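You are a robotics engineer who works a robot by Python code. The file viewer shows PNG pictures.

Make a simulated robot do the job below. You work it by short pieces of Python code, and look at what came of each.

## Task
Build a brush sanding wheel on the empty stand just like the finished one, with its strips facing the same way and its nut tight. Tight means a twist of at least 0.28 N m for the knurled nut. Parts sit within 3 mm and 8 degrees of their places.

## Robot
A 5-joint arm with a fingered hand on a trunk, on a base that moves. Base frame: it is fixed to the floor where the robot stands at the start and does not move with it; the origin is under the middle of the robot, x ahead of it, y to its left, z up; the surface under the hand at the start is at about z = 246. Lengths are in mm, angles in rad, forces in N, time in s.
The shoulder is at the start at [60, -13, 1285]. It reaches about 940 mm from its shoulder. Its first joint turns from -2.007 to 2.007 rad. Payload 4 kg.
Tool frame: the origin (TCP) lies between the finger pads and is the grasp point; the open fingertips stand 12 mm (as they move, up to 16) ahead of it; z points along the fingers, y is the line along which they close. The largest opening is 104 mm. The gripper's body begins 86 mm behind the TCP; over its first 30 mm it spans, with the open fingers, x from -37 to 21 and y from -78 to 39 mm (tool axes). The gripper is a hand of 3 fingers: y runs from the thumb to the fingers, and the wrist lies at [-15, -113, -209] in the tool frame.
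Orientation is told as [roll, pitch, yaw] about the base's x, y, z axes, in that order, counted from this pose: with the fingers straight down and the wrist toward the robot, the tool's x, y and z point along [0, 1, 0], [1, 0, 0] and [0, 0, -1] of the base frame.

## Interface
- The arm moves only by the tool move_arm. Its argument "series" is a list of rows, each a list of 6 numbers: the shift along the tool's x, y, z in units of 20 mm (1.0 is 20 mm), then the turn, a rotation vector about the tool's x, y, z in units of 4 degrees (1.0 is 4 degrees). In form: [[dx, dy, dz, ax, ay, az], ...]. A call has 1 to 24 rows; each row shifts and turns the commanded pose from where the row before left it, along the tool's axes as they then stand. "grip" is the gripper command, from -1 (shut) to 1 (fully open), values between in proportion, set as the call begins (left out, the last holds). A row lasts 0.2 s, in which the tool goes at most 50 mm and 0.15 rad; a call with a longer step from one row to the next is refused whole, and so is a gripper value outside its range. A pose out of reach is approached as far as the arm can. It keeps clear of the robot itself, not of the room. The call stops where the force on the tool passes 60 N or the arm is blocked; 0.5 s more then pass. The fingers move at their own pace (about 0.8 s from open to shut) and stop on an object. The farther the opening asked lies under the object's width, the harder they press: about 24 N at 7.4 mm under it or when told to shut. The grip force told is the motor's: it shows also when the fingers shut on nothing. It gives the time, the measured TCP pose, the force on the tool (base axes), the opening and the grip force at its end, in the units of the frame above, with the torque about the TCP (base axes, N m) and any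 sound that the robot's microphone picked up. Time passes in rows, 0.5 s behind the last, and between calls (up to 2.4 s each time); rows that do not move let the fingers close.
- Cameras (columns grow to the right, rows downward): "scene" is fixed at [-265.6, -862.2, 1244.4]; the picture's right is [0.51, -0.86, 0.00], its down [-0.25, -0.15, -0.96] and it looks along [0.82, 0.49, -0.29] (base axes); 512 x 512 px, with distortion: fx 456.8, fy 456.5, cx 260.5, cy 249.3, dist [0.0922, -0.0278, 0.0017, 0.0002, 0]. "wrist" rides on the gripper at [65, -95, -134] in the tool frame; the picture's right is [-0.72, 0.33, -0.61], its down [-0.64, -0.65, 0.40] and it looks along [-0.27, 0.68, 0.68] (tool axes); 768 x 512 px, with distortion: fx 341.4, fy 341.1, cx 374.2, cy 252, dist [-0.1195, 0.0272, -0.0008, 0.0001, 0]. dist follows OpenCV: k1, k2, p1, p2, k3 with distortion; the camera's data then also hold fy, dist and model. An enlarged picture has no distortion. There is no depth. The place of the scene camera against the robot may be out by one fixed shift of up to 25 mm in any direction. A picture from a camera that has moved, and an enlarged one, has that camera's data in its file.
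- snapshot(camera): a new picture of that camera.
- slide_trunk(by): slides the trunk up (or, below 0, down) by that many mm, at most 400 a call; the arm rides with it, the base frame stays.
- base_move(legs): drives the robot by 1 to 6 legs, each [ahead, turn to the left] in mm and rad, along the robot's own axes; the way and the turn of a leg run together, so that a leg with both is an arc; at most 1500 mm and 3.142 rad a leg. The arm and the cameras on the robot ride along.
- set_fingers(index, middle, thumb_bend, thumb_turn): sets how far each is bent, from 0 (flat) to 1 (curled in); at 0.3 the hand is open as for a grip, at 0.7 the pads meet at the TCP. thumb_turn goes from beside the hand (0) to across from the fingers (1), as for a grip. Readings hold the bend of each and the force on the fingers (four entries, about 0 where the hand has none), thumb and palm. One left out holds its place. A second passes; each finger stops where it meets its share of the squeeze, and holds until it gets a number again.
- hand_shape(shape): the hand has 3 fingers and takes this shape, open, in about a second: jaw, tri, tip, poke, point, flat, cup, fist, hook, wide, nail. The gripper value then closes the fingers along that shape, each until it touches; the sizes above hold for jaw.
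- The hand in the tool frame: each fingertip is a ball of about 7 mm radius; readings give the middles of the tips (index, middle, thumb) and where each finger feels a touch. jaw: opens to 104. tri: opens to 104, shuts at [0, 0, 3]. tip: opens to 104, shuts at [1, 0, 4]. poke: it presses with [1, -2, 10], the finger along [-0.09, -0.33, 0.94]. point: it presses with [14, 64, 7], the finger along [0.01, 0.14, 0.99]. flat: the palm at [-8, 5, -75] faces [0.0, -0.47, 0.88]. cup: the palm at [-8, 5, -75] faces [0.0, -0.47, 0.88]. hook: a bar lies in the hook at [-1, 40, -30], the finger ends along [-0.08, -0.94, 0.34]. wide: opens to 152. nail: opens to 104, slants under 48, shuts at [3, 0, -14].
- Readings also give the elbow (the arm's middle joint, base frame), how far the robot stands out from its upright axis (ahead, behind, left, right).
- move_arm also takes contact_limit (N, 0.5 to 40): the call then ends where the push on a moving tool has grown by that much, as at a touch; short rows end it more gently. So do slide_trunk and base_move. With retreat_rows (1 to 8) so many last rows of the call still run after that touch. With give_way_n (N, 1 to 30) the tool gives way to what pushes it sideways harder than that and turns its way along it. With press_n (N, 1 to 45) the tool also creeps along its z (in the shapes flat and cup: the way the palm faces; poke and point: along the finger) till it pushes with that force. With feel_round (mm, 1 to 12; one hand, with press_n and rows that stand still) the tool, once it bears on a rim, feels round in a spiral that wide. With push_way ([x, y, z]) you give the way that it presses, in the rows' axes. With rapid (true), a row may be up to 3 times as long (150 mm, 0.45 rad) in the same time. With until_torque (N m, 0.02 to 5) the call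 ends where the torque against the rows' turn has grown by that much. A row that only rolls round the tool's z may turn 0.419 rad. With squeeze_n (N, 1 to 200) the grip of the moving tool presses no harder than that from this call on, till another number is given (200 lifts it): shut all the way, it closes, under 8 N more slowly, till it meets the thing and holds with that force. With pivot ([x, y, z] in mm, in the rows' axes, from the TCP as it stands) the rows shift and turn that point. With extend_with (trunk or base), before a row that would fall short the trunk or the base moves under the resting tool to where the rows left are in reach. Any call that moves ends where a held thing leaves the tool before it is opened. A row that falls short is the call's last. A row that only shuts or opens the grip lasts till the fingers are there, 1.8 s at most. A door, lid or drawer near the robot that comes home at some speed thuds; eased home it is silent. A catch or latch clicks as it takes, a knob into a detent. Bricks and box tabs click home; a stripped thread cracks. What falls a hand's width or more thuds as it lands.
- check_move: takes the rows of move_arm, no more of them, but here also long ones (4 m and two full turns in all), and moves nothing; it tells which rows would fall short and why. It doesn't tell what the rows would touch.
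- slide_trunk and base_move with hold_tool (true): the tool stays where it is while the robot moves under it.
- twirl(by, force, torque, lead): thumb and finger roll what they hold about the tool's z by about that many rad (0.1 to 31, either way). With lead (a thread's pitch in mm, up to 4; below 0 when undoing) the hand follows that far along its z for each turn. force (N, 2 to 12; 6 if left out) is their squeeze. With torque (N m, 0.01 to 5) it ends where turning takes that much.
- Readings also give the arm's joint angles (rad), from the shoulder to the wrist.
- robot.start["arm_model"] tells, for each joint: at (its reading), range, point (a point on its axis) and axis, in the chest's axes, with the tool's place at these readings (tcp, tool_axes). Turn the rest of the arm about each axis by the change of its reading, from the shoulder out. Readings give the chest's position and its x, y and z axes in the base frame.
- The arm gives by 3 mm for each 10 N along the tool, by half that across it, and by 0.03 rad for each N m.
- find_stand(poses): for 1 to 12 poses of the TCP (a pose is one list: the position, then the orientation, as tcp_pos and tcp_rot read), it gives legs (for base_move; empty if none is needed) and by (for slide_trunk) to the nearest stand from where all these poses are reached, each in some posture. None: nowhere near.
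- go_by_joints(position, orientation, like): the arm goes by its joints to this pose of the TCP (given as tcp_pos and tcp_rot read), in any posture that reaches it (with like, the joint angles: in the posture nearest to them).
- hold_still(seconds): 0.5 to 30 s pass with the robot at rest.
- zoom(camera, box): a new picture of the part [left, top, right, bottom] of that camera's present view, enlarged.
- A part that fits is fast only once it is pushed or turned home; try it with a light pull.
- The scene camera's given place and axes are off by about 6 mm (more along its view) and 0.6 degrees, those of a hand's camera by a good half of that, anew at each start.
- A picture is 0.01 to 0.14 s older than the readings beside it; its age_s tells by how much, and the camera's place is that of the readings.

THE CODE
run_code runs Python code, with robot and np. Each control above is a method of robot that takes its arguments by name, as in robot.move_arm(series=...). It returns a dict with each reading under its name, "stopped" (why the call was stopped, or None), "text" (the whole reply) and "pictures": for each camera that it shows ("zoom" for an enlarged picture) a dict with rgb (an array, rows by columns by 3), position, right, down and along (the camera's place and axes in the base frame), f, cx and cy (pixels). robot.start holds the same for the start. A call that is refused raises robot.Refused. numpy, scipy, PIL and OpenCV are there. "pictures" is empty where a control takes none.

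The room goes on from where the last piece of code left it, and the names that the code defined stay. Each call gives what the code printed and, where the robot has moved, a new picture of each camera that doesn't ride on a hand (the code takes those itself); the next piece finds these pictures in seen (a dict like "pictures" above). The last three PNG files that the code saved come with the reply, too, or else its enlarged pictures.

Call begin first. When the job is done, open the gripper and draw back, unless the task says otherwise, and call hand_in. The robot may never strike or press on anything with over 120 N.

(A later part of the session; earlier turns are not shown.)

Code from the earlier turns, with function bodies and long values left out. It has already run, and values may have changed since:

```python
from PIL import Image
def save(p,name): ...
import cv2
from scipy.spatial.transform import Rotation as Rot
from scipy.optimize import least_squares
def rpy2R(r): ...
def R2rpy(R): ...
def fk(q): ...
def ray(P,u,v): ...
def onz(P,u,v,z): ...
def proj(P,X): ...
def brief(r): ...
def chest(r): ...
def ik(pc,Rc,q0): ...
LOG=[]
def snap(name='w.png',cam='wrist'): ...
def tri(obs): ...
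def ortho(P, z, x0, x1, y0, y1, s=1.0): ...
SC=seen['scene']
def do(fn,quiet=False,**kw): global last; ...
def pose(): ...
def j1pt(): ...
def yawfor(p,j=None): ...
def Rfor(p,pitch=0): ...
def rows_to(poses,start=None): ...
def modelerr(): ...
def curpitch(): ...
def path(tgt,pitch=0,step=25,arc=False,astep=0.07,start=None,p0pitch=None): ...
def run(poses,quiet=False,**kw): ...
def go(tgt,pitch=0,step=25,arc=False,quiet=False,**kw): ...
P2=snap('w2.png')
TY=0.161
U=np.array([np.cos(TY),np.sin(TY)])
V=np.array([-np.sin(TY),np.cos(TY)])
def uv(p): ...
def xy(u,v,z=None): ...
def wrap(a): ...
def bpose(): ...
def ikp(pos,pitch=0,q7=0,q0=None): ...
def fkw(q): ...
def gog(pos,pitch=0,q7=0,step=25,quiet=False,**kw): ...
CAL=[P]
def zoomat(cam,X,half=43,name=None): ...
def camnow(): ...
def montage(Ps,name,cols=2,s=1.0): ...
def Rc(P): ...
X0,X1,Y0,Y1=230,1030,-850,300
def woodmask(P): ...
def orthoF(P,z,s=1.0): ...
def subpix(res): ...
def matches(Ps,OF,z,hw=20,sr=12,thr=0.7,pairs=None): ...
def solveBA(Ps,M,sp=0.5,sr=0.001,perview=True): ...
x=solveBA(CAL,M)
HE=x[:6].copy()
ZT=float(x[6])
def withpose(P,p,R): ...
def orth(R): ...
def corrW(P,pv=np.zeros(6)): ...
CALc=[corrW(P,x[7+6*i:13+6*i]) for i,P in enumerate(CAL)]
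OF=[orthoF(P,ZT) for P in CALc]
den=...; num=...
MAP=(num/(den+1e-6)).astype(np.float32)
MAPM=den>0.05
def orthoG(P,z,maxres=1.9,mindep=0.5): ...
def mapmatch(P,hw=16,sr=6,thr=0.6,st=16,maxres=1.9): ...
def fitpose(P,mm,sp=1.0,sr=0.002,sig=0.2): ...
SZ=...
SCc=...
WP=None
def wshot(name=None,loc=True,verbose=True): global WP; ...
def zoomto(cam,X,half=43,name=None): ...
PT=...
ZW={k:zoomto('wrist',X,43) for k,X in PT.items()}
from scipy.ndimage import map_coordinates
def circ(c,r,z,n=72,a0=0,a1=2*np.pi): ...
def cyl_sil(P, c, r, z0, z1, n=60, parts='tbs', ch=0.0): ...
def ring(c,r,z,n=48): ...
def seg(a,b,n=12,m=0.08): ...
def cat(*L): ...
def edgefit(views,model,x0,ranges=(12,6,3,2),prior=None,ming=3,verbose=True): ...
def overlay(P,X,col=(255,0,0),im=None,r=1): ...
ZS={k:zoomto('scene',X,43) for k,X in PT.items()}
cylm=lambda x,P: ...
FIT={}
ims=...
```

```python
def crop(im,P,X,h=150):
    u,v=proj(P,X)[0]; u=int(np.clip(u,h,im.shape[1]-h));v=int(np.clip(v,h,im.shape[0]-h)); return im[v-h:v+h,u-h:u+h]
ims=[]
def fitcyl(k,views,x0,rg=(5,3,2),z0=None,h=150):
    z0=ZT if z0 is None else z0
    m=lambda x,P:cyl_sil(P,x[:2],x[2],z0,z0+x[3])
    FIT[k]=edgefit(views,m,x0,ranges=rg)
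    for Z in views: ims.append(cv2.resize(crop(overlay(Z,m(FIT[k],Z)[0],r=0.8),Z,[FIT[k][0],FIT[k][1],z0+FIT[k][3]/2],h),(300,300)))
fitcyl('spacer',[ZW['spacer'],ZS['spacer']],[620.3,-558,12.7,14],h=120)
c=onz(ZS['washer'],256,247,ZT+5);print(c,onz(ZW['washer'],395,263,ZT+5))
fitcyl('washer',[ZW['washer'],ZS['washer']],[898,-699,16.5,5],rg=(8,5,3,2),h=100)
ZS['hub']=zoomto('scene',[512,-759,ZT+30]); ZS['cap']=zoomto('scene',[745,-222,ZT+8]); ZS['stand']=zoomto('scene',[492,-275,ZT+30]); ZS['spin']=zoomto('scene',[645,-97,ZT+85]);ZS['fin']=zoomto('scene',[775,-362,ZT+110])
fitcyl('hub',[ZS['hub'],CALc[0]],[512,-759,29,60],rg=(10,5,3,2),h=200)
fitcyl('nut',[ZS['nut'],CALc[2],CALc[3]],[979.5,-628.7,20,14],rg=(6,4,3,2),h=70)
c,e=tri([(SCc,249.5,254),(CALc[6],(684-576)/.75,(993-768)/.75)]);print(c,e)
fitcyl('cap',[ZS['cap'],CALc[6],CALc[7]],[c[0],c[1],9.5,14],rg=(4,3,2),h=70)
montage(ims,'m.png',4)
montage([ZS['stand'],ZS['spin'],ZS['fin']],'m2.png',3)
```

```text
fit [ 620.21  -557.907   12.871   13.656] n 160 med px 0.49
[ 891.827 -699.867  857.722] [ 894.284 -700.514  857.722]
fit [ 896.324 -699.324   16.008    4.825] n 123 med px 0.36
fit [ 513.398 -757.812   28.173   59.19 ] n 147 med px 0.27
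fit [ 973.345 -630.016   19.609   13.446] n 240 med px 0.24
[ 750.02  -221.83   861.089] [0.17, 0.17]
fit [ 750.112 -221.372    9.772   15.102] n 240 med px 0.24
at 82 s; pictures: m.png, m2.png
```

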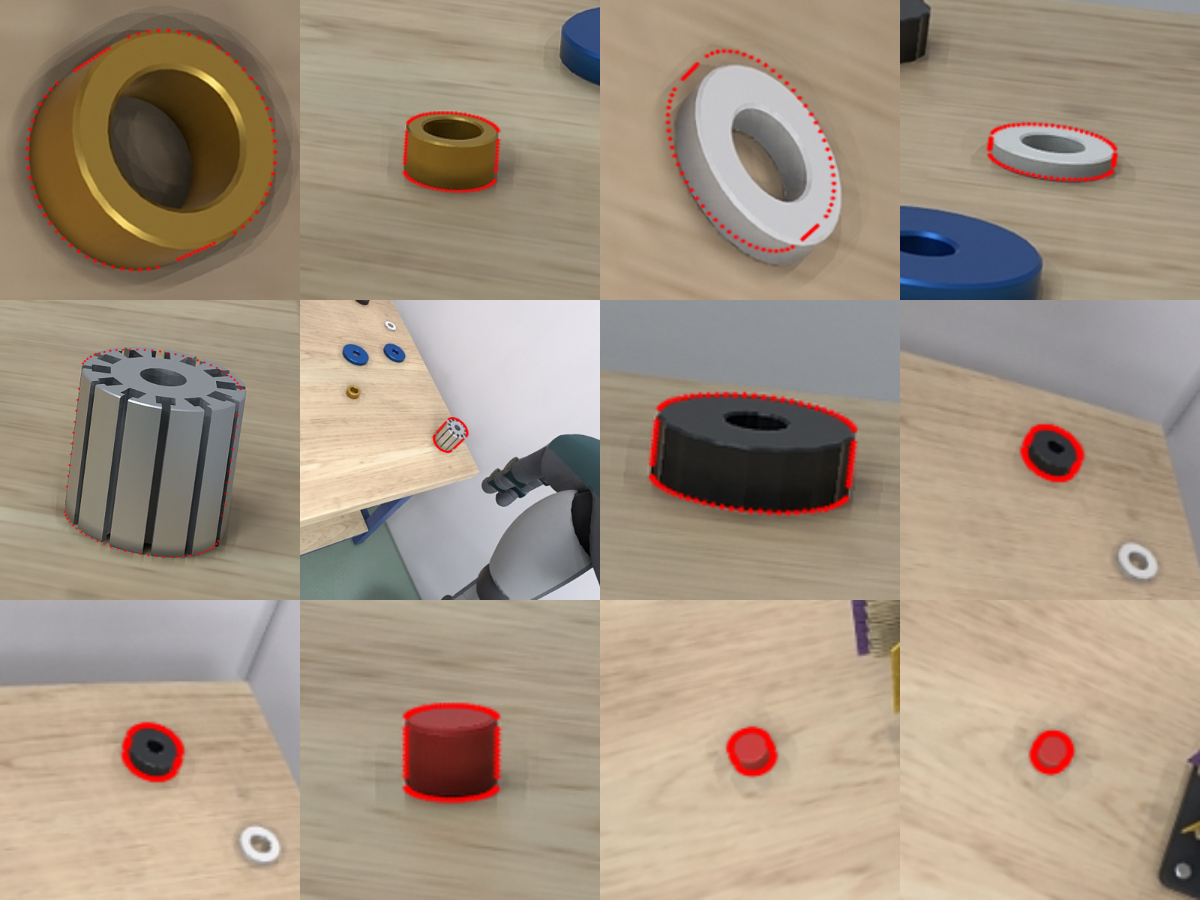

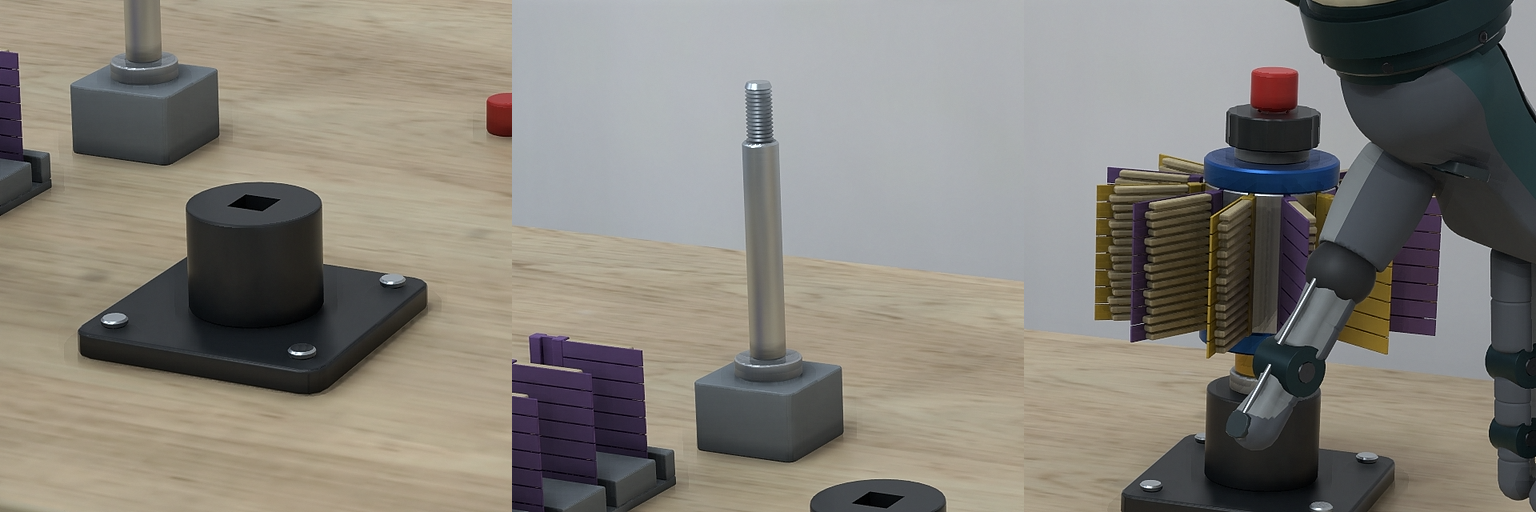

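```python
print('nut uv',uv(FIT['nut']),'washer',uv(FIT['washer']))
for k in ('nut','washer'):
    for yw in (-0.35,):
        rr=robot.find_stand(poses=[[float(FIT[k][0]),float(FIT[k][1]),ZT+8,0,0,yw]]); print(k,rr['text'])
r=gog(xy(450,-560,1110),0.3,0)
r=gog(xy(600,-500,1130),0.35,0.0); do('hold_still',quiet=True,seconds=0.5)
P=wshot('w.png')
ZS['fin']=zoomto('scene',[775,-362,ZT+110])
ZW['fin']=zoomto('wrist',[775,-362,ZT+130],100,'z.png')
```

```text
nut uv [ 859.762 -777.901] washer [ 772.627 -833.965]
nut legs: None
by: None
washer legs: None
by: None
t 83.5 stop None pos [532.9, -479.8, 1108.9] rot [-0.001, 0.295, -0.492] F [-0.5, -0.4, -0.5] M [-0.04, 0.02, -0.02] w 104.0 gf 0.0 q [-0.92, 1.105, 0.0, 1.103, 0.0, 0.581, -0.005] base [-76.1, -114.6, -1.422]
Traceback (most recent call last):
  File "code22", line 7, in <module>
    r=gog(xy(600,-500,1130),0.35,0.0); do('hold_still',quiet=True,seconds=0.5)
  File "code14", line 15, in gog
    assert e<1 and abs(q1[5])<2.0,(q1,e)
           ^^^^^^^^^^^^^^^^^^^^^^
AssertionError: (array([-1.102,  1.514,  0.   ,  0.215,  0.   ,  1.118,  0.   ]), np.float64(42.15331550408515))
at 83 s; pictures: scene
```

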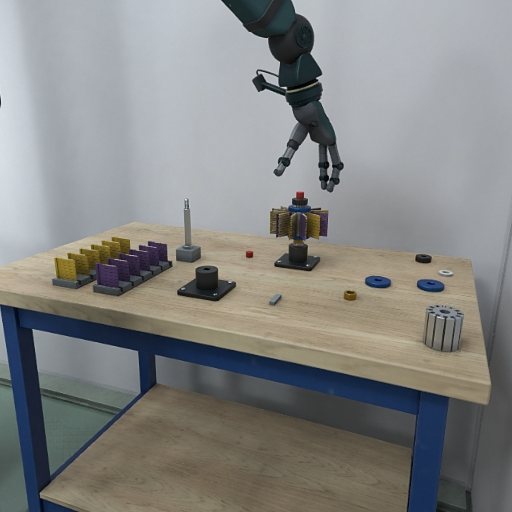

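```python
r=gog(xy(600,-470,1120),0.1,0.0); do('hold_still',quiet=True,seconds=0.5)
P=wshot('w.png')
ZS['fin']=zoomto('scene',[775,-362,ZT+110],name='z1.png')
ZW['fin']=zoomto('wrist',[775,-362,ZT+130],100,'z.png')
for k in ('nut',):
    for yw in (-0.6,-0.5,-0.4,-0.3,-0.2,0):
      for pi_ in (0,-0.4,-0.8):
        rr=robot.find_stand(poses=[[float(FIT[k][0]),float(FIT[k][1]),ZT+8,0,pi_,yw]]); print(k,yw,pi_,rr['text'].replace('\n',' '))
```

```text
t 85.5 stop None pos [667.0, -370.0, 1120.9] rot [-0.001, 0.107, -0.277] F [0.6, 0.4, 0.2] M [-0.03, 0.04, -0.01] w 104.0 gf 0.1 q [-1.134, 1.281, 0.0, 0.75, 0.0, 0.574, -0.003] base [-76.1, -114.6, -1.422]
loc (435, array([-0.887, -0.133,  0.358,  0.079,  1.121,  1.399]), 0.035620454736772444, array([0.071, 0.055, 0.04 , 0.127, 0.145, 0.059]))
nut -0.6 0 legs: None by: None
nut -0.6 -0.4 legs: None by: None
nut -0.6 -0.8 legs: None by: None
nut -0.5 0 legs: None by: None
nut -0.5 -0.4 legs: None by: None
nut -0.5 -0.8 legs: None by: None
nut -0.4 0 legs: None by: None
nut -0.4 -0.4 legs: None by: None
nut -0.4 -0.8 legs: None by: None
nut -0.3 0 legs: None by: None
nut -0.3 -0.4 legs: None by: None
nut -0.3 -0.8 legs: None by: None
nut -0.2 0 legs: None by: None
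nut -0.2 -0.4 legs: None by: None
nut -0.2 -0.8 legs: None by: None
nut 0 0 legs: None by: None
nut 0 -0.4 legs: None by: None
nut 0 -0.8 legs: None by: None
at 86 s; pictures: scene, w.png, z1.png, z.png
```

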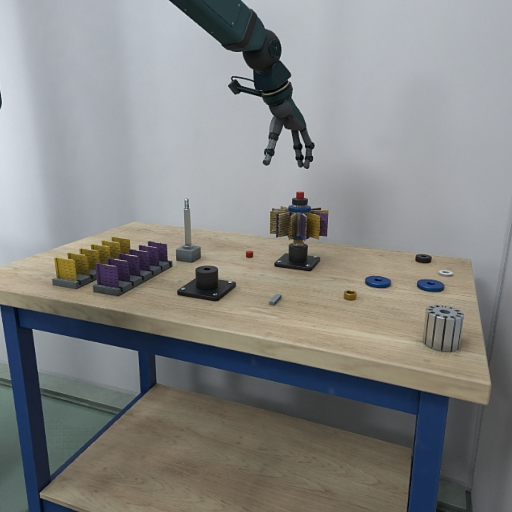

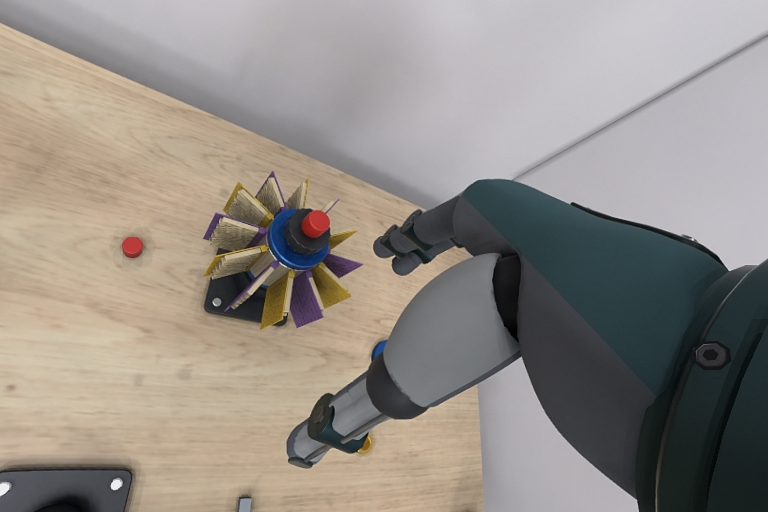

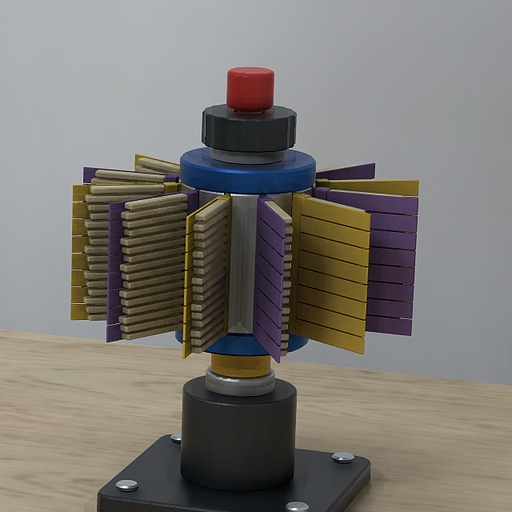

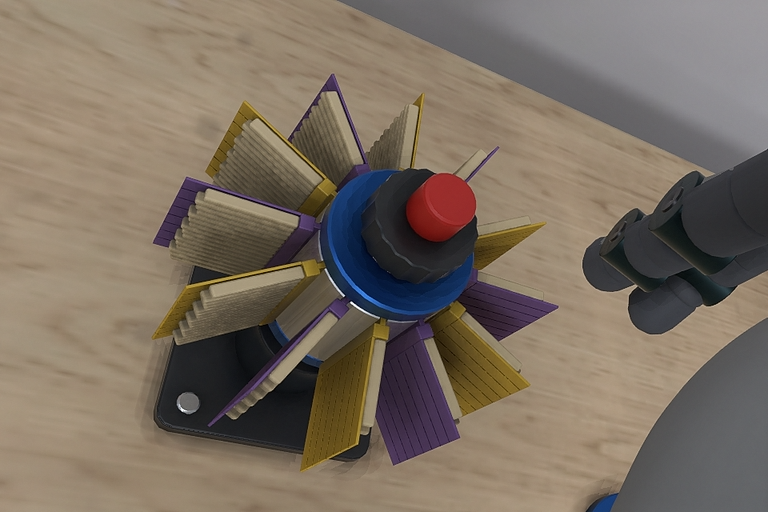

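```python
tips=[(333,74),(424,94),(498,147),(545,223),(558,307),(529,385),(459,437),(359,445),(259,384),(188,285),(188,178),(246,101)]
print(tri([(ZW['fin'],447,201),(ZS['fin'],251,72)]))
for z in (ZT+135,ZT+140,ZT+145):
    Q=np.array([onz(ZW['fin'],*t,z) for t in tips]); c=Q.mean(0); d=Q-c
    print(z-ZT,c,np.linalg.norm(d,axis=1).mean(),np.degrees(np.arctan2(d[:,1],d[:,0])-TY).round(1))
def legs2uv(L):
    x_,y_,h=bpose()
    for a,t in L:
        if abs(t)<1e-6: x_+=a*np.cos(h);y_+=a*np.sin(h)
        else: x_+=a/t*(np.sin(h+t)-np.sin(h));y_-=a/t*(np.cos(h+t)-np.cos(h));h+=t
    return uv([x_,y_]),round(wrap(h-TY),2)
for k in ('spacer','hub','fl1','fl2','washer'):
    for yw in (-0.8,-0.6,-0.4,-0.2,0.1):
      for pi_ in (0,-0.6):
        rr=robot.find_stand(poses=[[float(FIT[k][0]),float(FIT[k][1]),ZT+8,0,pi_,yw]])
        if rr['legs'] is not None: print(k,yw,pi_,legs2uv(rr['legs']),rr['by'])
```

```text
(array([ 770.607, -357.822, 1041.266]), [0.56, 0.56])
135.0 [ 775.207 -360.089  987.722] 76.4228153096209 [  28.8   -1.4  -31.2  -61.6  -91.6 -121.8 -151.6 -181.   148.9  118.2   88.7   58.4]
140.0 [ 772.319 -358.772  992.722] 75.06713842683887 [  28.8   -1.4  -31.2  -61.6  -91.6 -121.8 -151.6 -181.   148.9  118.2   88.7   58.4]
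145.0 [ 769.431 -357.456  997.722] 73.71146154405683 [  28.8   -1.4  -31.2  -61.6  -91.6 -121.8 -151.6 -181.   148.9  118.2   88.7   58.4]
spacer -0.6 0 (array([ -19.262, -176.734]), np.float64(-0.53)) -300.0
spacer -0.6 -0.6 (array([ -18.491, -101.699]), np.float64(-1.58)) -300.0
spacer -0.4 0 (array([ -19.97 , -251.646]), np.float64(-1.84)) -200.0
spacer -0.4 -0.6 (array([ -19.97 , -251.646]), np.float64(-1.84)) -100.0
hub -0.8 0 (array([ -19.97 , -251.646]), np.float64(-1.32)) -200.0
hub -0.8 -0.6 (array([ -19.97 , -251.646]), np.float64(-1.32)) -100.0
hub -0.6 0 (array([-170.064, -250.114]), np.float64(-1.58)) -300.0
hub -0.6 -0.6 (array([-170.064, -250.114]), np.float64(-1.58)) -400.0
fl1 -0.6 -0.6 (array([ -18.491, -101.699]), np.float64(-0.53)) -400.0
fl1 -0.4 0 (array([ -19.97 , -251.646]), np.float64(-1.32)) -300.0
fl1 -0.4 -0.6 (array([ -19.97 , -251.646]), np.float64(-1.58)) -300.0
at 86 s; pictures: scene
```

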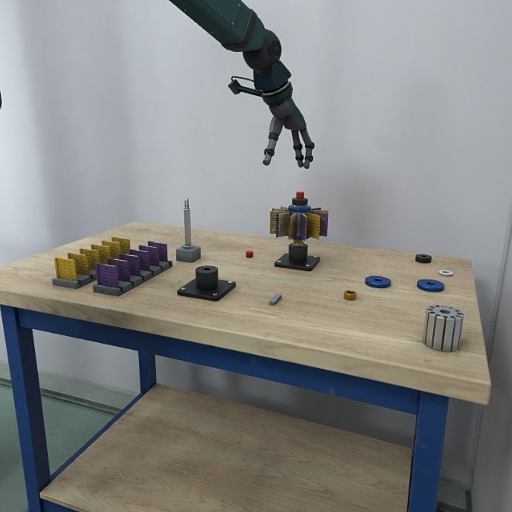

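```python
r=gog(xy(350,-450,1110),0.3,0.0)
r=gog(xy(130,-520,1080),0.55,0.0); do('hold_still',quiet=True,seconds=0.5)
PB1=wshot('w1.png',loc=False)
r=gog(xy(20,-560,1080),0.75,0.3); do('hold_still',quiet=True,seconds=0.5)
PB2=wshot('w2.png',loc=False)
```

```text
t 88.7 stop None pos [417.8, -387.1, 1109.0] rot [0.003, 0.298, -0.446] F [-0.2, 0.3, 0.1] M [0.02, -0.02, 0.0] w 104.0 gf 0.1 q [-0.974, 0.771, 0.0, 1.81, 0.0, 0.213, 0.005] base [-76.1, -114.6, -1.42]
t 91.1 stop None pos [212.2, -492.9, 1078.8] rot [-0.001, 0.547, -0.889] F [0.7, -0.4, 0.6] M [0.01, 0.0, -0.01] w 104.0 gf 0.1 q [-0.529, 0.757, 0.0, 1.97, 0.0, 0.318, 0.0] base [-76.1, -114.6, -1.42]
t 94.1 stop None pos [108.9, -549.4, 1081.0] rot [-0.045, 0.748, -1.513] F [0.8, 0.5, 0.2] M [0.0, -0.01, 0.03] w 104.0 gf 0.0 q [-0.223, 0.824, 0.0, 1.84, 0.0, 0.586, 0.295] base [-76.1, -114.6, -1.42]
at 95 s; pictures: scene, w1.png, w2.png
```

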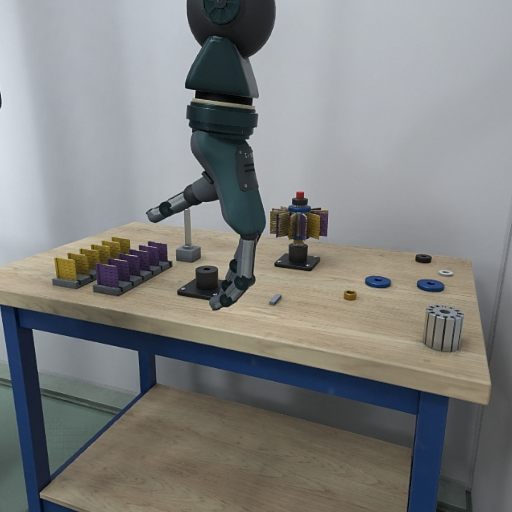

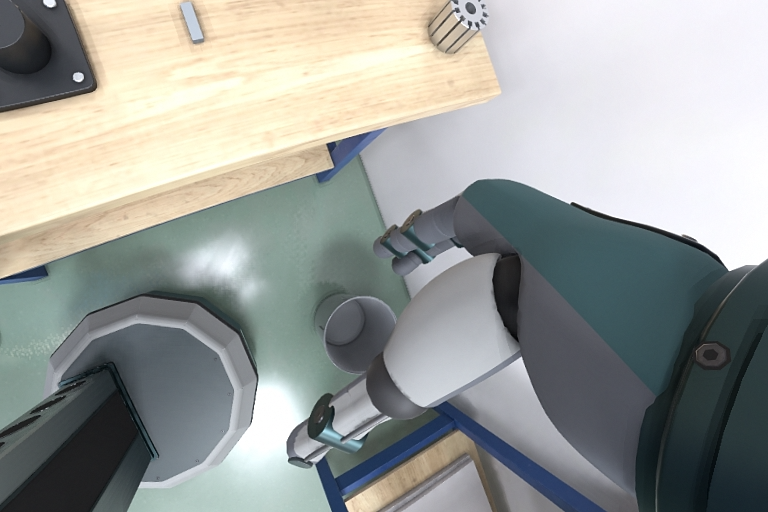

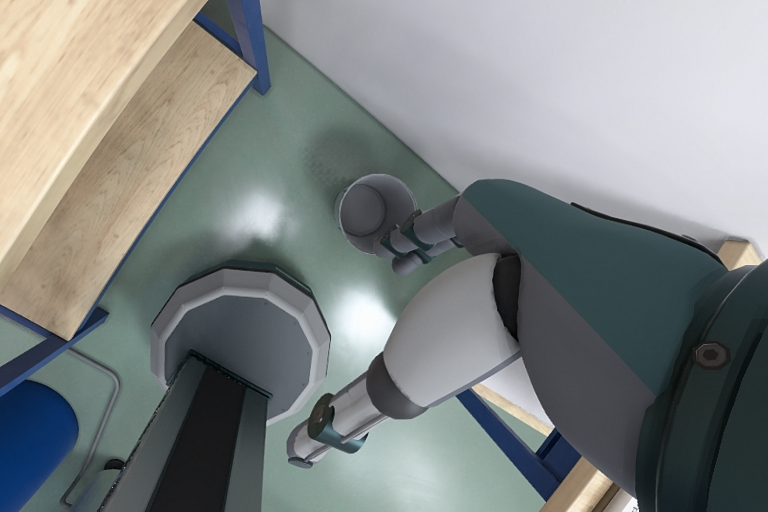

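```python
def ortho_uv(P,z,u0,u1,v0,v1,s=1.0):
    us=np.arange(u1,u0,-1/s); vs=np.arange(v1,v0,-1/s); A,B=np.meshgrid(us,vs,indexing='ij')
    W=np.stack([A.ravel()*U[0]+B.ravel()*V[0],A.ravel()*U[1]+B.ravel()*V[1],np.full(A.size,z)],1)
    q=proj(P,W).reshape(A.shape+(2,)).astype(np.float32)
    return cv2.remap(np.asarray(P['rgb']).astype(np.uint8),q[...,0],q[...,1],cv2.INTER_CUBIC)
b=bpose()
def rel(X):
    d=X[:2]-b[:2]; return np.array([d@[np.cos(b[2]),np.sin(b[2])],d@[-np.sin(b[2]),np.cos(b[2])],X[2]])
X,e=tri([(PB1,106,363),(PB2,190,350)]);print('col corner',rel(X),e)
X,e=tri([(PB1,158,456),(PB2,271,396)]);print('col corner',rel(X),e)
X,e=tri([(PB1,334,168),(PB2,257,71)]);print('shelf corner',uv(X),X[2],e)
X,e=tri([(PB1,321,184),(PB2,263,95)]);print('leg foot',uv(X),X[2],e)
print('table edge',uv(onz(PB1,501,93,ZT)),uv(onz(PB1,0,238,ZT)))
for z in (100,150,200,250):
    print(z,[np.round(rel(onz(PB2,*t,z))[:2]) for t in [(151,326),(177,286),(230,260),(276,263),(311,289),(331,337),(327,377)]])
    print(z,[np.round(rel(onz(PB1,*t,z))[:2]) for t in [(50,358),(88,314),(141,293),(196,301),(240,330),(258,378),(252,422),(216,466)]])
print('bin bottom',uv(onz(PB2,363,210,5)),uv(onz(PB1,345,323,5)),uv(onz(corrW(P2),112,257,5)))
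for z in (200,250,300):
    print('bin top',z,[ (uv(onz(PB2,*t,z)).round()) for t in [(372,174),(337,210),(416,208),(372,253)]],[uv(onz(PB1,*t,z)).round() for t in [(360,296),(324,338),(355,373)]])
montage([ortho_uv(PB1,200,-450,450,-950,300,0.6),ortho_uv(PB2,200,-450,450,-950,300,0.6)],'m.png')
```

```text
col corner [-70.441 137.223 205.292] [4.75, 4.75]
col corner [ -18.628 -126.056  296.846] [1.89, 1.89]
shelf corner [ 341.054 -802.977] 266.1414174221312 [3.64, 3.64]
leg foot [ 327.466 -793.627] 97.69507403505355 [2.93, 2.93]
table edge [ 287.871 -899.61 ] [ 279.129 -270.041]
100 [array([-121.,  282.]), array([ 41., 289.]), array([209., 203.]), array([287.,  79.]), array([283., -69.]), array([ 181., -233.]), array([  46., -316.])]
100 [array([-250.,  191.]), array([-111.,  272.]), array([ 46., 278.]), array([184., 198.]), array([273.,  62.]), array([ 267., -108.]), array([ 195., -239.]), array([  37., -326.])]
150 [array([-94., 278.]), array([ 60., 284.]), array([221., 202.]), array([296.,  84.]), array([292., -57.]), array([ 194., -215.]), array([  66., -294.])]
150 [array([-222.,  195.]), array([-90., 273.]), array([ 60., 278.]), array([192., 202.]), array([278.,  72.]), array([272., -91.]), array([ 203., -216.]), array([  51., -300.])]
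200 [array([-68., 274.]), array([ 80., 280.]), array([233., 202.]), array([305.,  89.]), array([301., -46.]), array([ 208., -196.]), array([  85., -272.])]
200 [array([-195.,  199.]), array([-68., 273.]), array([ 75., 278.]), array([201., 205.]), array([282.,  82.]), array([277., -74.]), array([ 211., -193.]), array([  66., -273.])]
250 [array([-41., 270.]), array([100., 275.]), array([246., 201.]), array([314.,  93.]), array([310., -35.]), array([ 221., -178.]), array([ 104., -250.])]
250 [array([-167.,  203.]), array([-47., 274.]), array([ 89., 278.]), array([209., 209.]), array([287.,  91.]), array([282., -57.]), array([ 219., -171.]), array([  81., -247.])]
bin bottom [-164.933 -715.266] [-183.207 -720.184] [-153.264 -706.285]
bin top 200 [array([ -79., -801.]), array([ -61., -646.]), array([-261., -808.]), array([-232., -606.])] [array([ -64., -760.]), array([-142., -604.]), array([-294., -655.])]
bin top 250 [array([ -71., -791.]), array([ -53., -644.]), array([-244., -798.]), array([-217., -605.])] [array([ -52., -747.]), array([-126., -598.]), array([-271., -647.])]
bin top 300 [array([ -63., -781.]), array([ -46., -641.]), array([-227., -787.]), array([-202., -604.])] [array([ -41., -733.]), array([-111., -592.]), array([-248., -638.])]
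at 95 s; pictures: m.png
```

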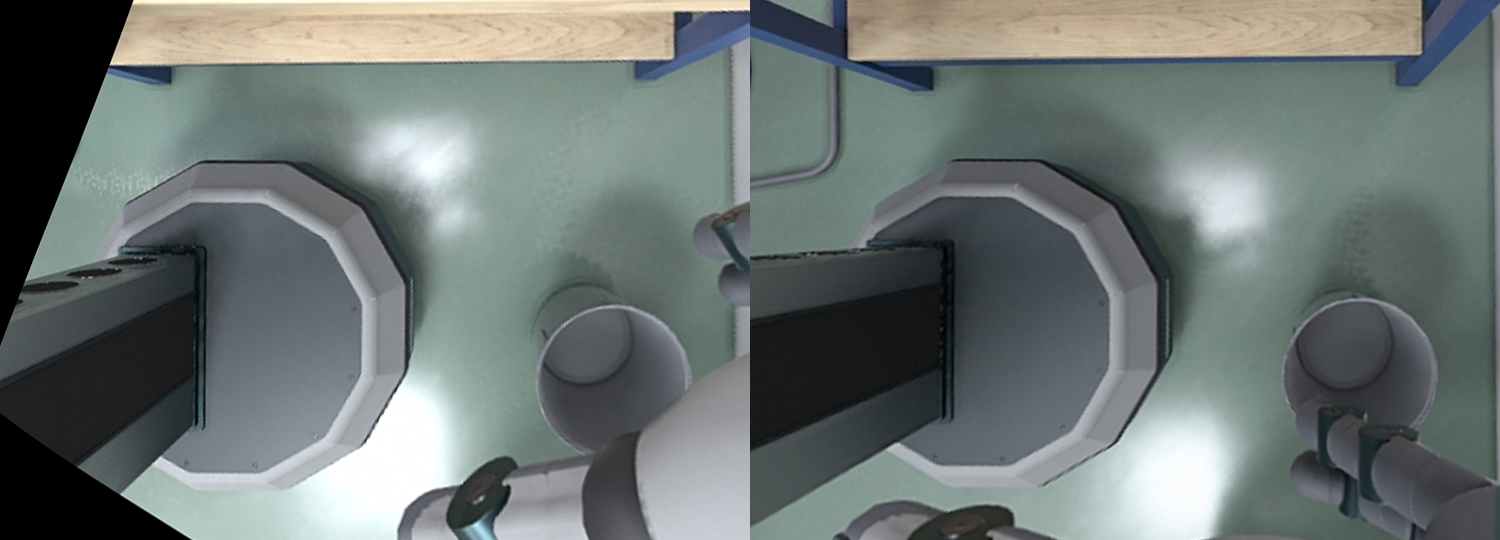

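```python
r=gog(xy(250,-480,1090),0.2,0.0,quiet=True)
r=gog(xy(430,-400,1000),0.1,0.0); do('hold_still',quiet=True,seconds=0.5)
P=wshot('w.png')
ZW['stand']=zoomto('wrist',[487,-275,ZT+50],60,'z.png')
ZS['stand']=zoomto('scene',[487,-275,ZT+40],43,'z1.png')
```

```text
t 100.5 stop None pos [489.5, -325.1, 1001.1] rot [0.001, 0.096, -0.296] F [0.4, 0.8, -0.2] M [-0.01, 0.05, 0.02] w 104.0 gf 0.0 q [-1.122, 1.072, 0.0, 1.679, 0.0, -0.159, 0.002] base [-76.1, -114.6, -1.422]
loc (438, array([ 0.608, -0.535, -0.645, -1.122,  0.1  , -0.947]), 0.03545286134874459, array([0.029, 0.04 , 0.035, 0.07 , 0.109, 0.035]))
at 101 s; pictures: scene, w.png, z.png, z1.png
```

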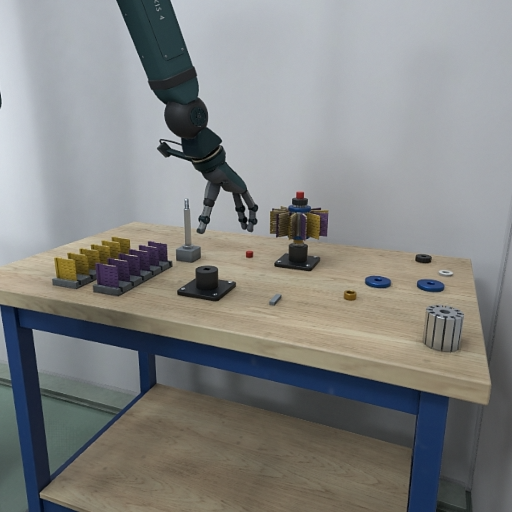

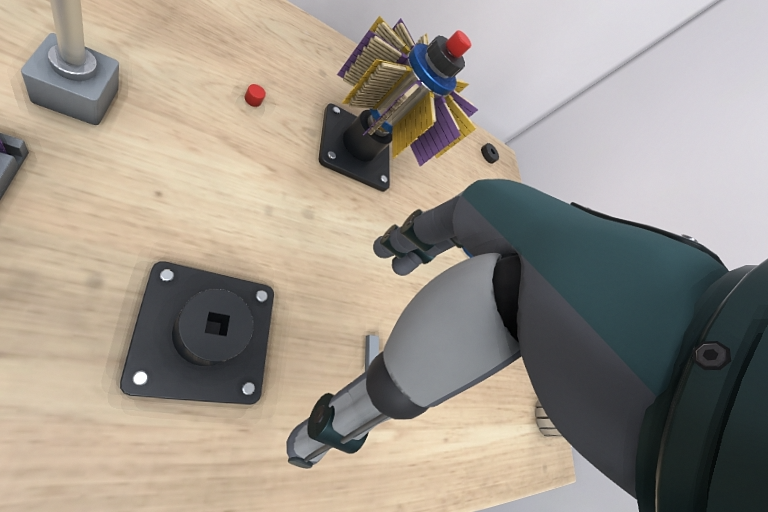

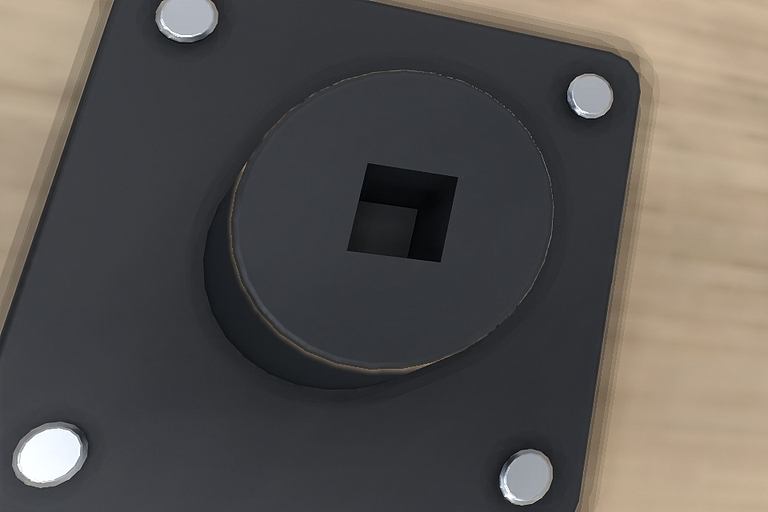

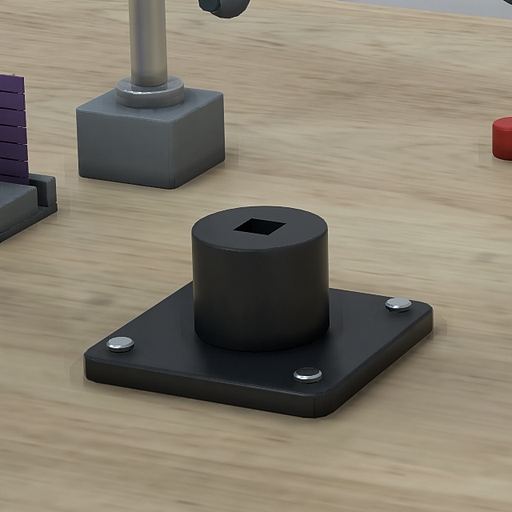

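```python
X,e=tri([(ZW['stand'],403,213),(ZS['stand'],259.5,227)]);print(X,e)
def sq(c,a,yaw,z,b=None):
    b=a if b is None else b
    R=np.array([[np.cos(yaw),-np.sin(yaw)],[np.sin(yaw),np.cos(yaw)]])
    return [np.r_[np.array(c[:2])+R@np.array([i*a/2,k*b/2]),z] for i,k in((1,1),(-1,1),(-1,-1),(1,-1))]
def sqm(x,P):
    C=sq(x[:2],x[3],x[4],x[2]); return cat(*[seg(C[i],C[(i+1)%4]) for i in range(4)])
FIT['hole']=edgefit([ZW['stand'],ZS['stand']],sqm,[X[0],X[1],X[2],14.5,TY],ranges=(8,4,2),ming=1.5)
print('hole bottom',onz(ZW['stand'],418,208,X[2]-28),sq(FIT['hole'][:2],FIT['hole'][3],FIT['hole'][4],0))
r=gog(xy(560,-250,1070),0.0,0.0); do('hold_still',quiet=True,seconds=0.5)
P=wshot('w.png')
X,e=tri([(SCc,186.5,198.5),(CALc[8],(640-461)/.6,103/.6)]);print(X,e)
ZW['spin']=zoomto('wrist',[X[0],X[1],ZT+90],130,'z.png')
ZS['spin']=zoomto('scene',[X[0],X[1],ZT+85],43,'z1.png')
```

```text
[ 492.477 -273.754  902.515] [0.06, 0.06]
fit [ 492.487 -273.732  902.844   14.585    0.169] n 96 med px 0.03
hole bottom [ 500.715 -279.528  874.515] [array([ 498.447, -265.316,    0.   ]), array([ 484.071, -267.772,    0.   ]), array([ 486.527, -282.148,    0.   ]), array([ 500.904, -279.692,    0.   ])]
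t 103.2 stop None pos [591.5, -158.3, 1070.7] rot [-0.001, 0.005, 0.003] F [0.3, 0.8, 0.2] M [-0.01, 0.03, 0.0] w 104.0 gf 0.0 q [-1.415, 1.028, 0.0, 1.492, 0.0, -0.023, -0.003] base [-76.1, -114.6, -1.422]
loc (518, array([ 0.252,  0.828,  0.146, -0.895, -0.324, -0.713]), 0.03753008332306251, array([0.046, 0.051, 0.041, 0.098, 0.123, 0.044]))
[ 643.332  -96.944 1017.712] [0.18, 0.18]
at 104 s; pictures: scene, w.png, z.png, z1.png
```

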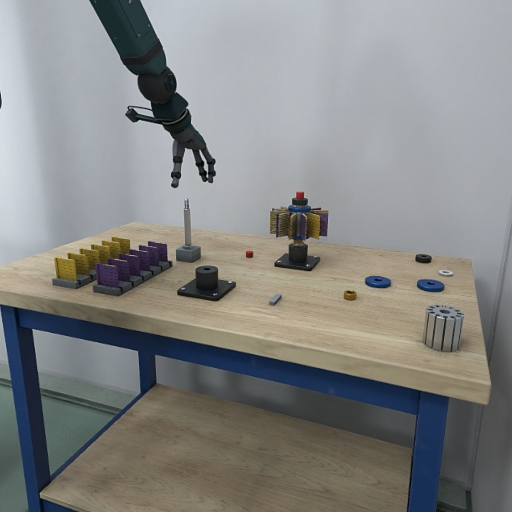

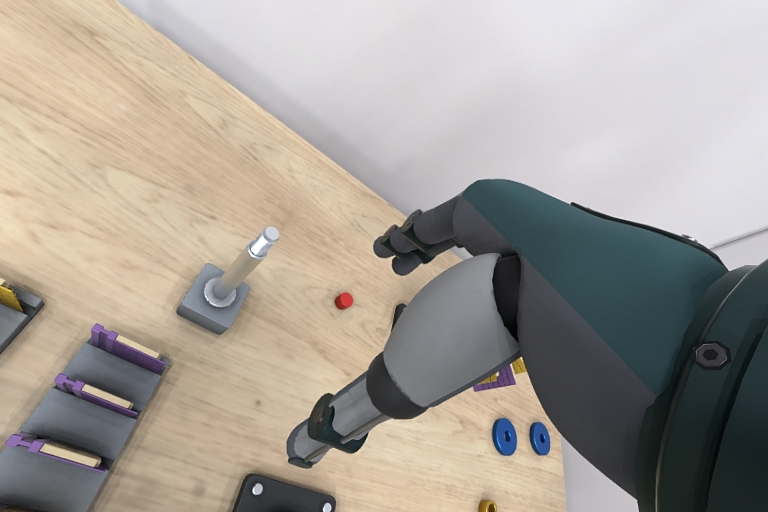

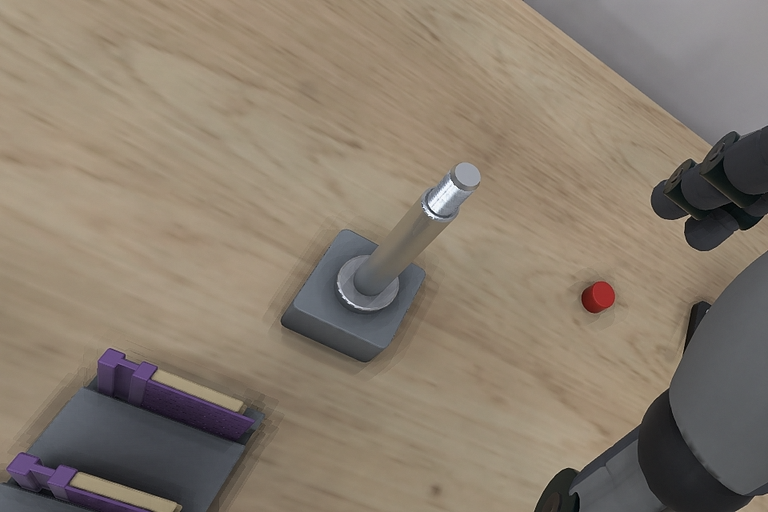

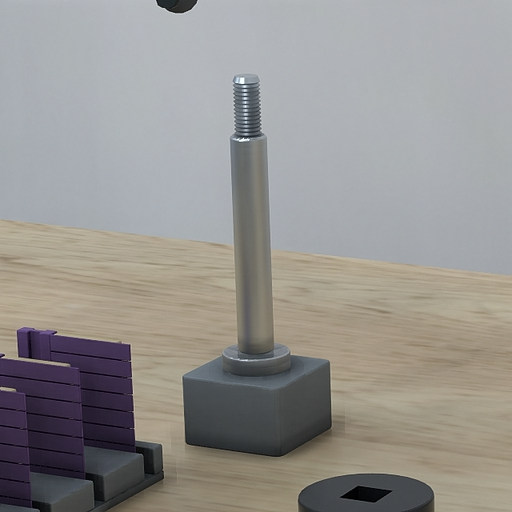

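```python
TY=0.169;U=np.array([np.cos(TY),np.sin(TY)]);V=np.array([-np.sin(TY),np.cos(TY)])
ST=FIT['hole'][:3].copy()
def frame_from(ax,ay,yaw=0):
    z=np.array([ax,ay,1.]);z/=np.linalg.norm(z); x_=np.array([np.cos(yaw),np.sin(yaw),0]);x_-=z*(x_@z);x_/=np.linalg.norm(x_); return np.stack([x_,np.cross(z,x_),z],1)
def tcyl(P,o,R,r,z0,z1,parts='tbs',ch=0.0):
    Pl={'position':R.T@(P['position']-o)}; X,t=cyl_sil(Pl,[0,0],r,z0,z1,parts=parts,ch=ch); return X@R.T+o,t@R.T
def spm(x,P):
    o=np.array([x[0],x[1],ZT+30]);R=frame_from(x[2],x[3])
    return cat(tcyl(P,o,R,x[4],15,105,'s'),tcyl(P,o,R,x[4],60,105,'s'),tcyl(P,o,R,5.0,0,x[5],'t'))
FIT['spin']=edgefit([ZW['spin'],ZS['spin']],spm,[643.3,-97,0,0,8,135],ranges=(6,4,2))
def holdm(x,P):
    C=sq(x[:2],x[3],x[4],x[2]); return cat(*[seg(C[i],C[(i+1)%4],m=0.15) for i in range(4)])
FIT['holder']=edgefit([ZW['spin'],ZS['spin']],holdm,[643.3,-97,ZT+30,50,TY],ranges=(6,4,2))
montage([overlay(Z,np.vstack([spm(FIT['spin'],Z)[0],holdm(FIT['holder'],Z)[0]])) for Z in (ZW['spin'],ZS['spin'])],'m.png')
def zat(P,u,v,c):
    o,d=ray(P,u,v); t=((np.array(c[:2])-o[:2])@d[:2])/(d[:2]@d[:2]); return (o+t*d)[2]
print('spindle heights',[round(zat(ZS['spin'],u,v,FIT['spin'])-ZT,1) for u,v in[(246,77),(249,139),(257,353),(257,368)]])
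F=[771.2,-358.2]
print('finished heights',[round(zat(ZS['fin'],u,v,F)-ZT,1) for u,v in[(251,72),(250,107),(250,114),(249,141),(248,160),(248,186),(240,389)]])
print(uv(ST),uv(FIT['spin']))
```

```text
fit [644.461 -95.275   0.003   0.      7.95  133.997] n 129 med px 0.14
fit [644.84  -95.095 884.241  49.508   0.176] n 91 med px 0.27
spindle heights [np.float64(163.4), np.float64(136.1), np.float64(38.7), np.float64(31.7)]
finished heights [np.float64(188.8), np.float64(173.9), np.float64(170.9), np.float64(159.3), np.float64(151.1), np.float64(139.8), np.float64(49.4)]
[ 439.43  -352.667] [ 619.254 -202.314]
at 104 s; pictures: m.png
```

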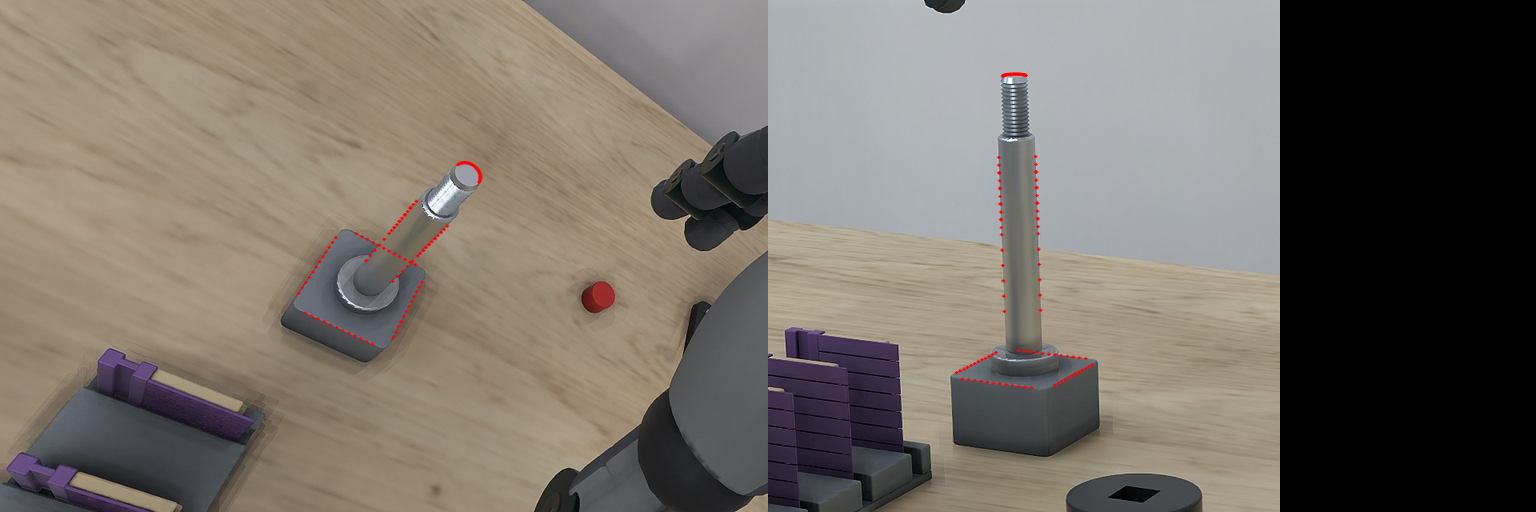

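```python
r=gog(xy(440,-420,1050),0.0,0.0)
Z0=[[0,0,0,0,0,0]]
ims=[]
for sh in ('jaw','tri','tip','nail'):
    do('hand_shape',quiet=True,shape=sh)
    for g in (0.3,-0.2,-0.6,-1):
        r=do('move_arm',quiet=True,series=Z0,grip=g)
        print(sh,g,r['gripper_width'],r['gripper_force'],r['fingertips'],r['bend'])
        if g==-0.6:
            ims.append(zoomto('scene',pose()[0]+[0,0,40],43)['rgb']); ims.append(snap(None)['rgb'][:,128:640])
montage(ims,'m.png',4,0.75)
```

```text
t 105.9 stop None pos [505.2, -339.3, 1048.6] rot [0.002, -0.005, -0.309] F [0.6, 0.1, 0.0] M [-0.01, 0.01, -0.01] w 104.0 gf 0.0 q [-1.11, 0.97, 0.0, 1.742, 0.0, -0.222, 0.002] base [-76.1, -114.6, -1.42]
jaw 0.3 60.8 0.1 [[5.6, 36.9, 3.6], [-11.6, 39.9, 4.3], [0.3, -34.1, 3.6]] [0.47, 0.44, 0.47, 1.0]
jaw -0.2 40.1 0.0 [[6.5, 26.8, 3.4], [-11.2, 28.2, 3.6], [0.1, -29.4, 2.7]] [0.54, 0.54, 0.55, 1.0]
jaw -0.6 23.3 0.0 [[5.8, 17.4, 3.6], [-10.6, 18.5, 3.4], [-0.4, -18.0, 1.9]] [0.62, 0.62, 0.61, 1.0]
jaw -1 0.0 24.5 [[3.9, 4.0, 4.7], [-10.6, 1.7, 2.9], [-0.8, -5.2, 1.6]] [0.71, 0.72, 0.7, 1.0]
tri 0.3 67.1 0.0 [[7.9, 40.9, 4.6], [-8.3, 42.3, 4.5], [0.0, -39.4, 3.3]] [0.44, 0.43, 0.45, 0.99]
tri -0.2 41.6 0.2 [[9.0, 28.5, 3.2], [-9.1, 28.0, 4.1], [0.0, -27.7, 3.0]] [0.54, 0.54, 0.54, 1.0]
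tri -0.6 18.1 0.1 [[9.1, 17.5, 4.1], [-8.9, 16.3, 3.6], [0.0, -17.1, 3.6]] [0.62, 0.63, 0.63, 1.0]
tri -1 0.0 24.4 [[8.7, 4.4, 3.3], [-8.6, 4.7, 2.9], [-0.2, -1.3, 1.9]] [0.71, 0.71, 0.7, 1.0]
tip 0.3 67.3 0.2 [[-0.3, 41.9, 3.5], [-8.7, -3.8, -47.0], [-0.2, -41.4, 2.9]] [0.43, 0.93, 0.44, 1.0]
tip -0.2 40.8 0.1 [[0.9, 26.9, 4.0], [-8.7, -3.8, -47.0], [-0.4, -28.4, 3.0]] [0.54, 0.93, 0.54, 1.0]
tip -0.6 18.8 0.1 [[0.1, 16.3, 3.3], [-8.7, -3.8, -47.0], [0.0, -17.9, 3.1]] [0.62, 0.93, 0.62, 1.0]
tip -1 0.0 22.2 [[1.9, 3.8, 3.1], [-8.7, -3.8, -47.0], [-0.3, -8.1, 3.1]] [0.7, 0.93, 0.69, 1.0]
nail 0.3 68.9 0.1 [[0.5, 38.8, 0.5], [-9.0, -4.1, -47.8], [-0.1, -40.4, 0.9]] [0.47, 0.93, 0.42, 1.0]
nail -0.2 42.0 0.1 [[0.7, 27.8, -13.7], [-9.1, -4.2, -46.6], [1.1, -29.0, -14.8]] [0.64, 0.93, 0.41, 1.0]
nail -0.6 20.8 0.0 [[3.3, 16.7, -14.2], [-9.1, -4.2, -46.6], [1.8, -17.7, -15.9]] [0.72, 0.93, 0.5, 1.0]
nail -1 0.1 13.8 [[4.0, 5.0, -13.4], [-9.1, -4.2, -46.6], [2.2, -7.0, -14.2]] [0.76, 0.93, 0.52, 1.0]
at 130 s; pictures: scene, m.png
```

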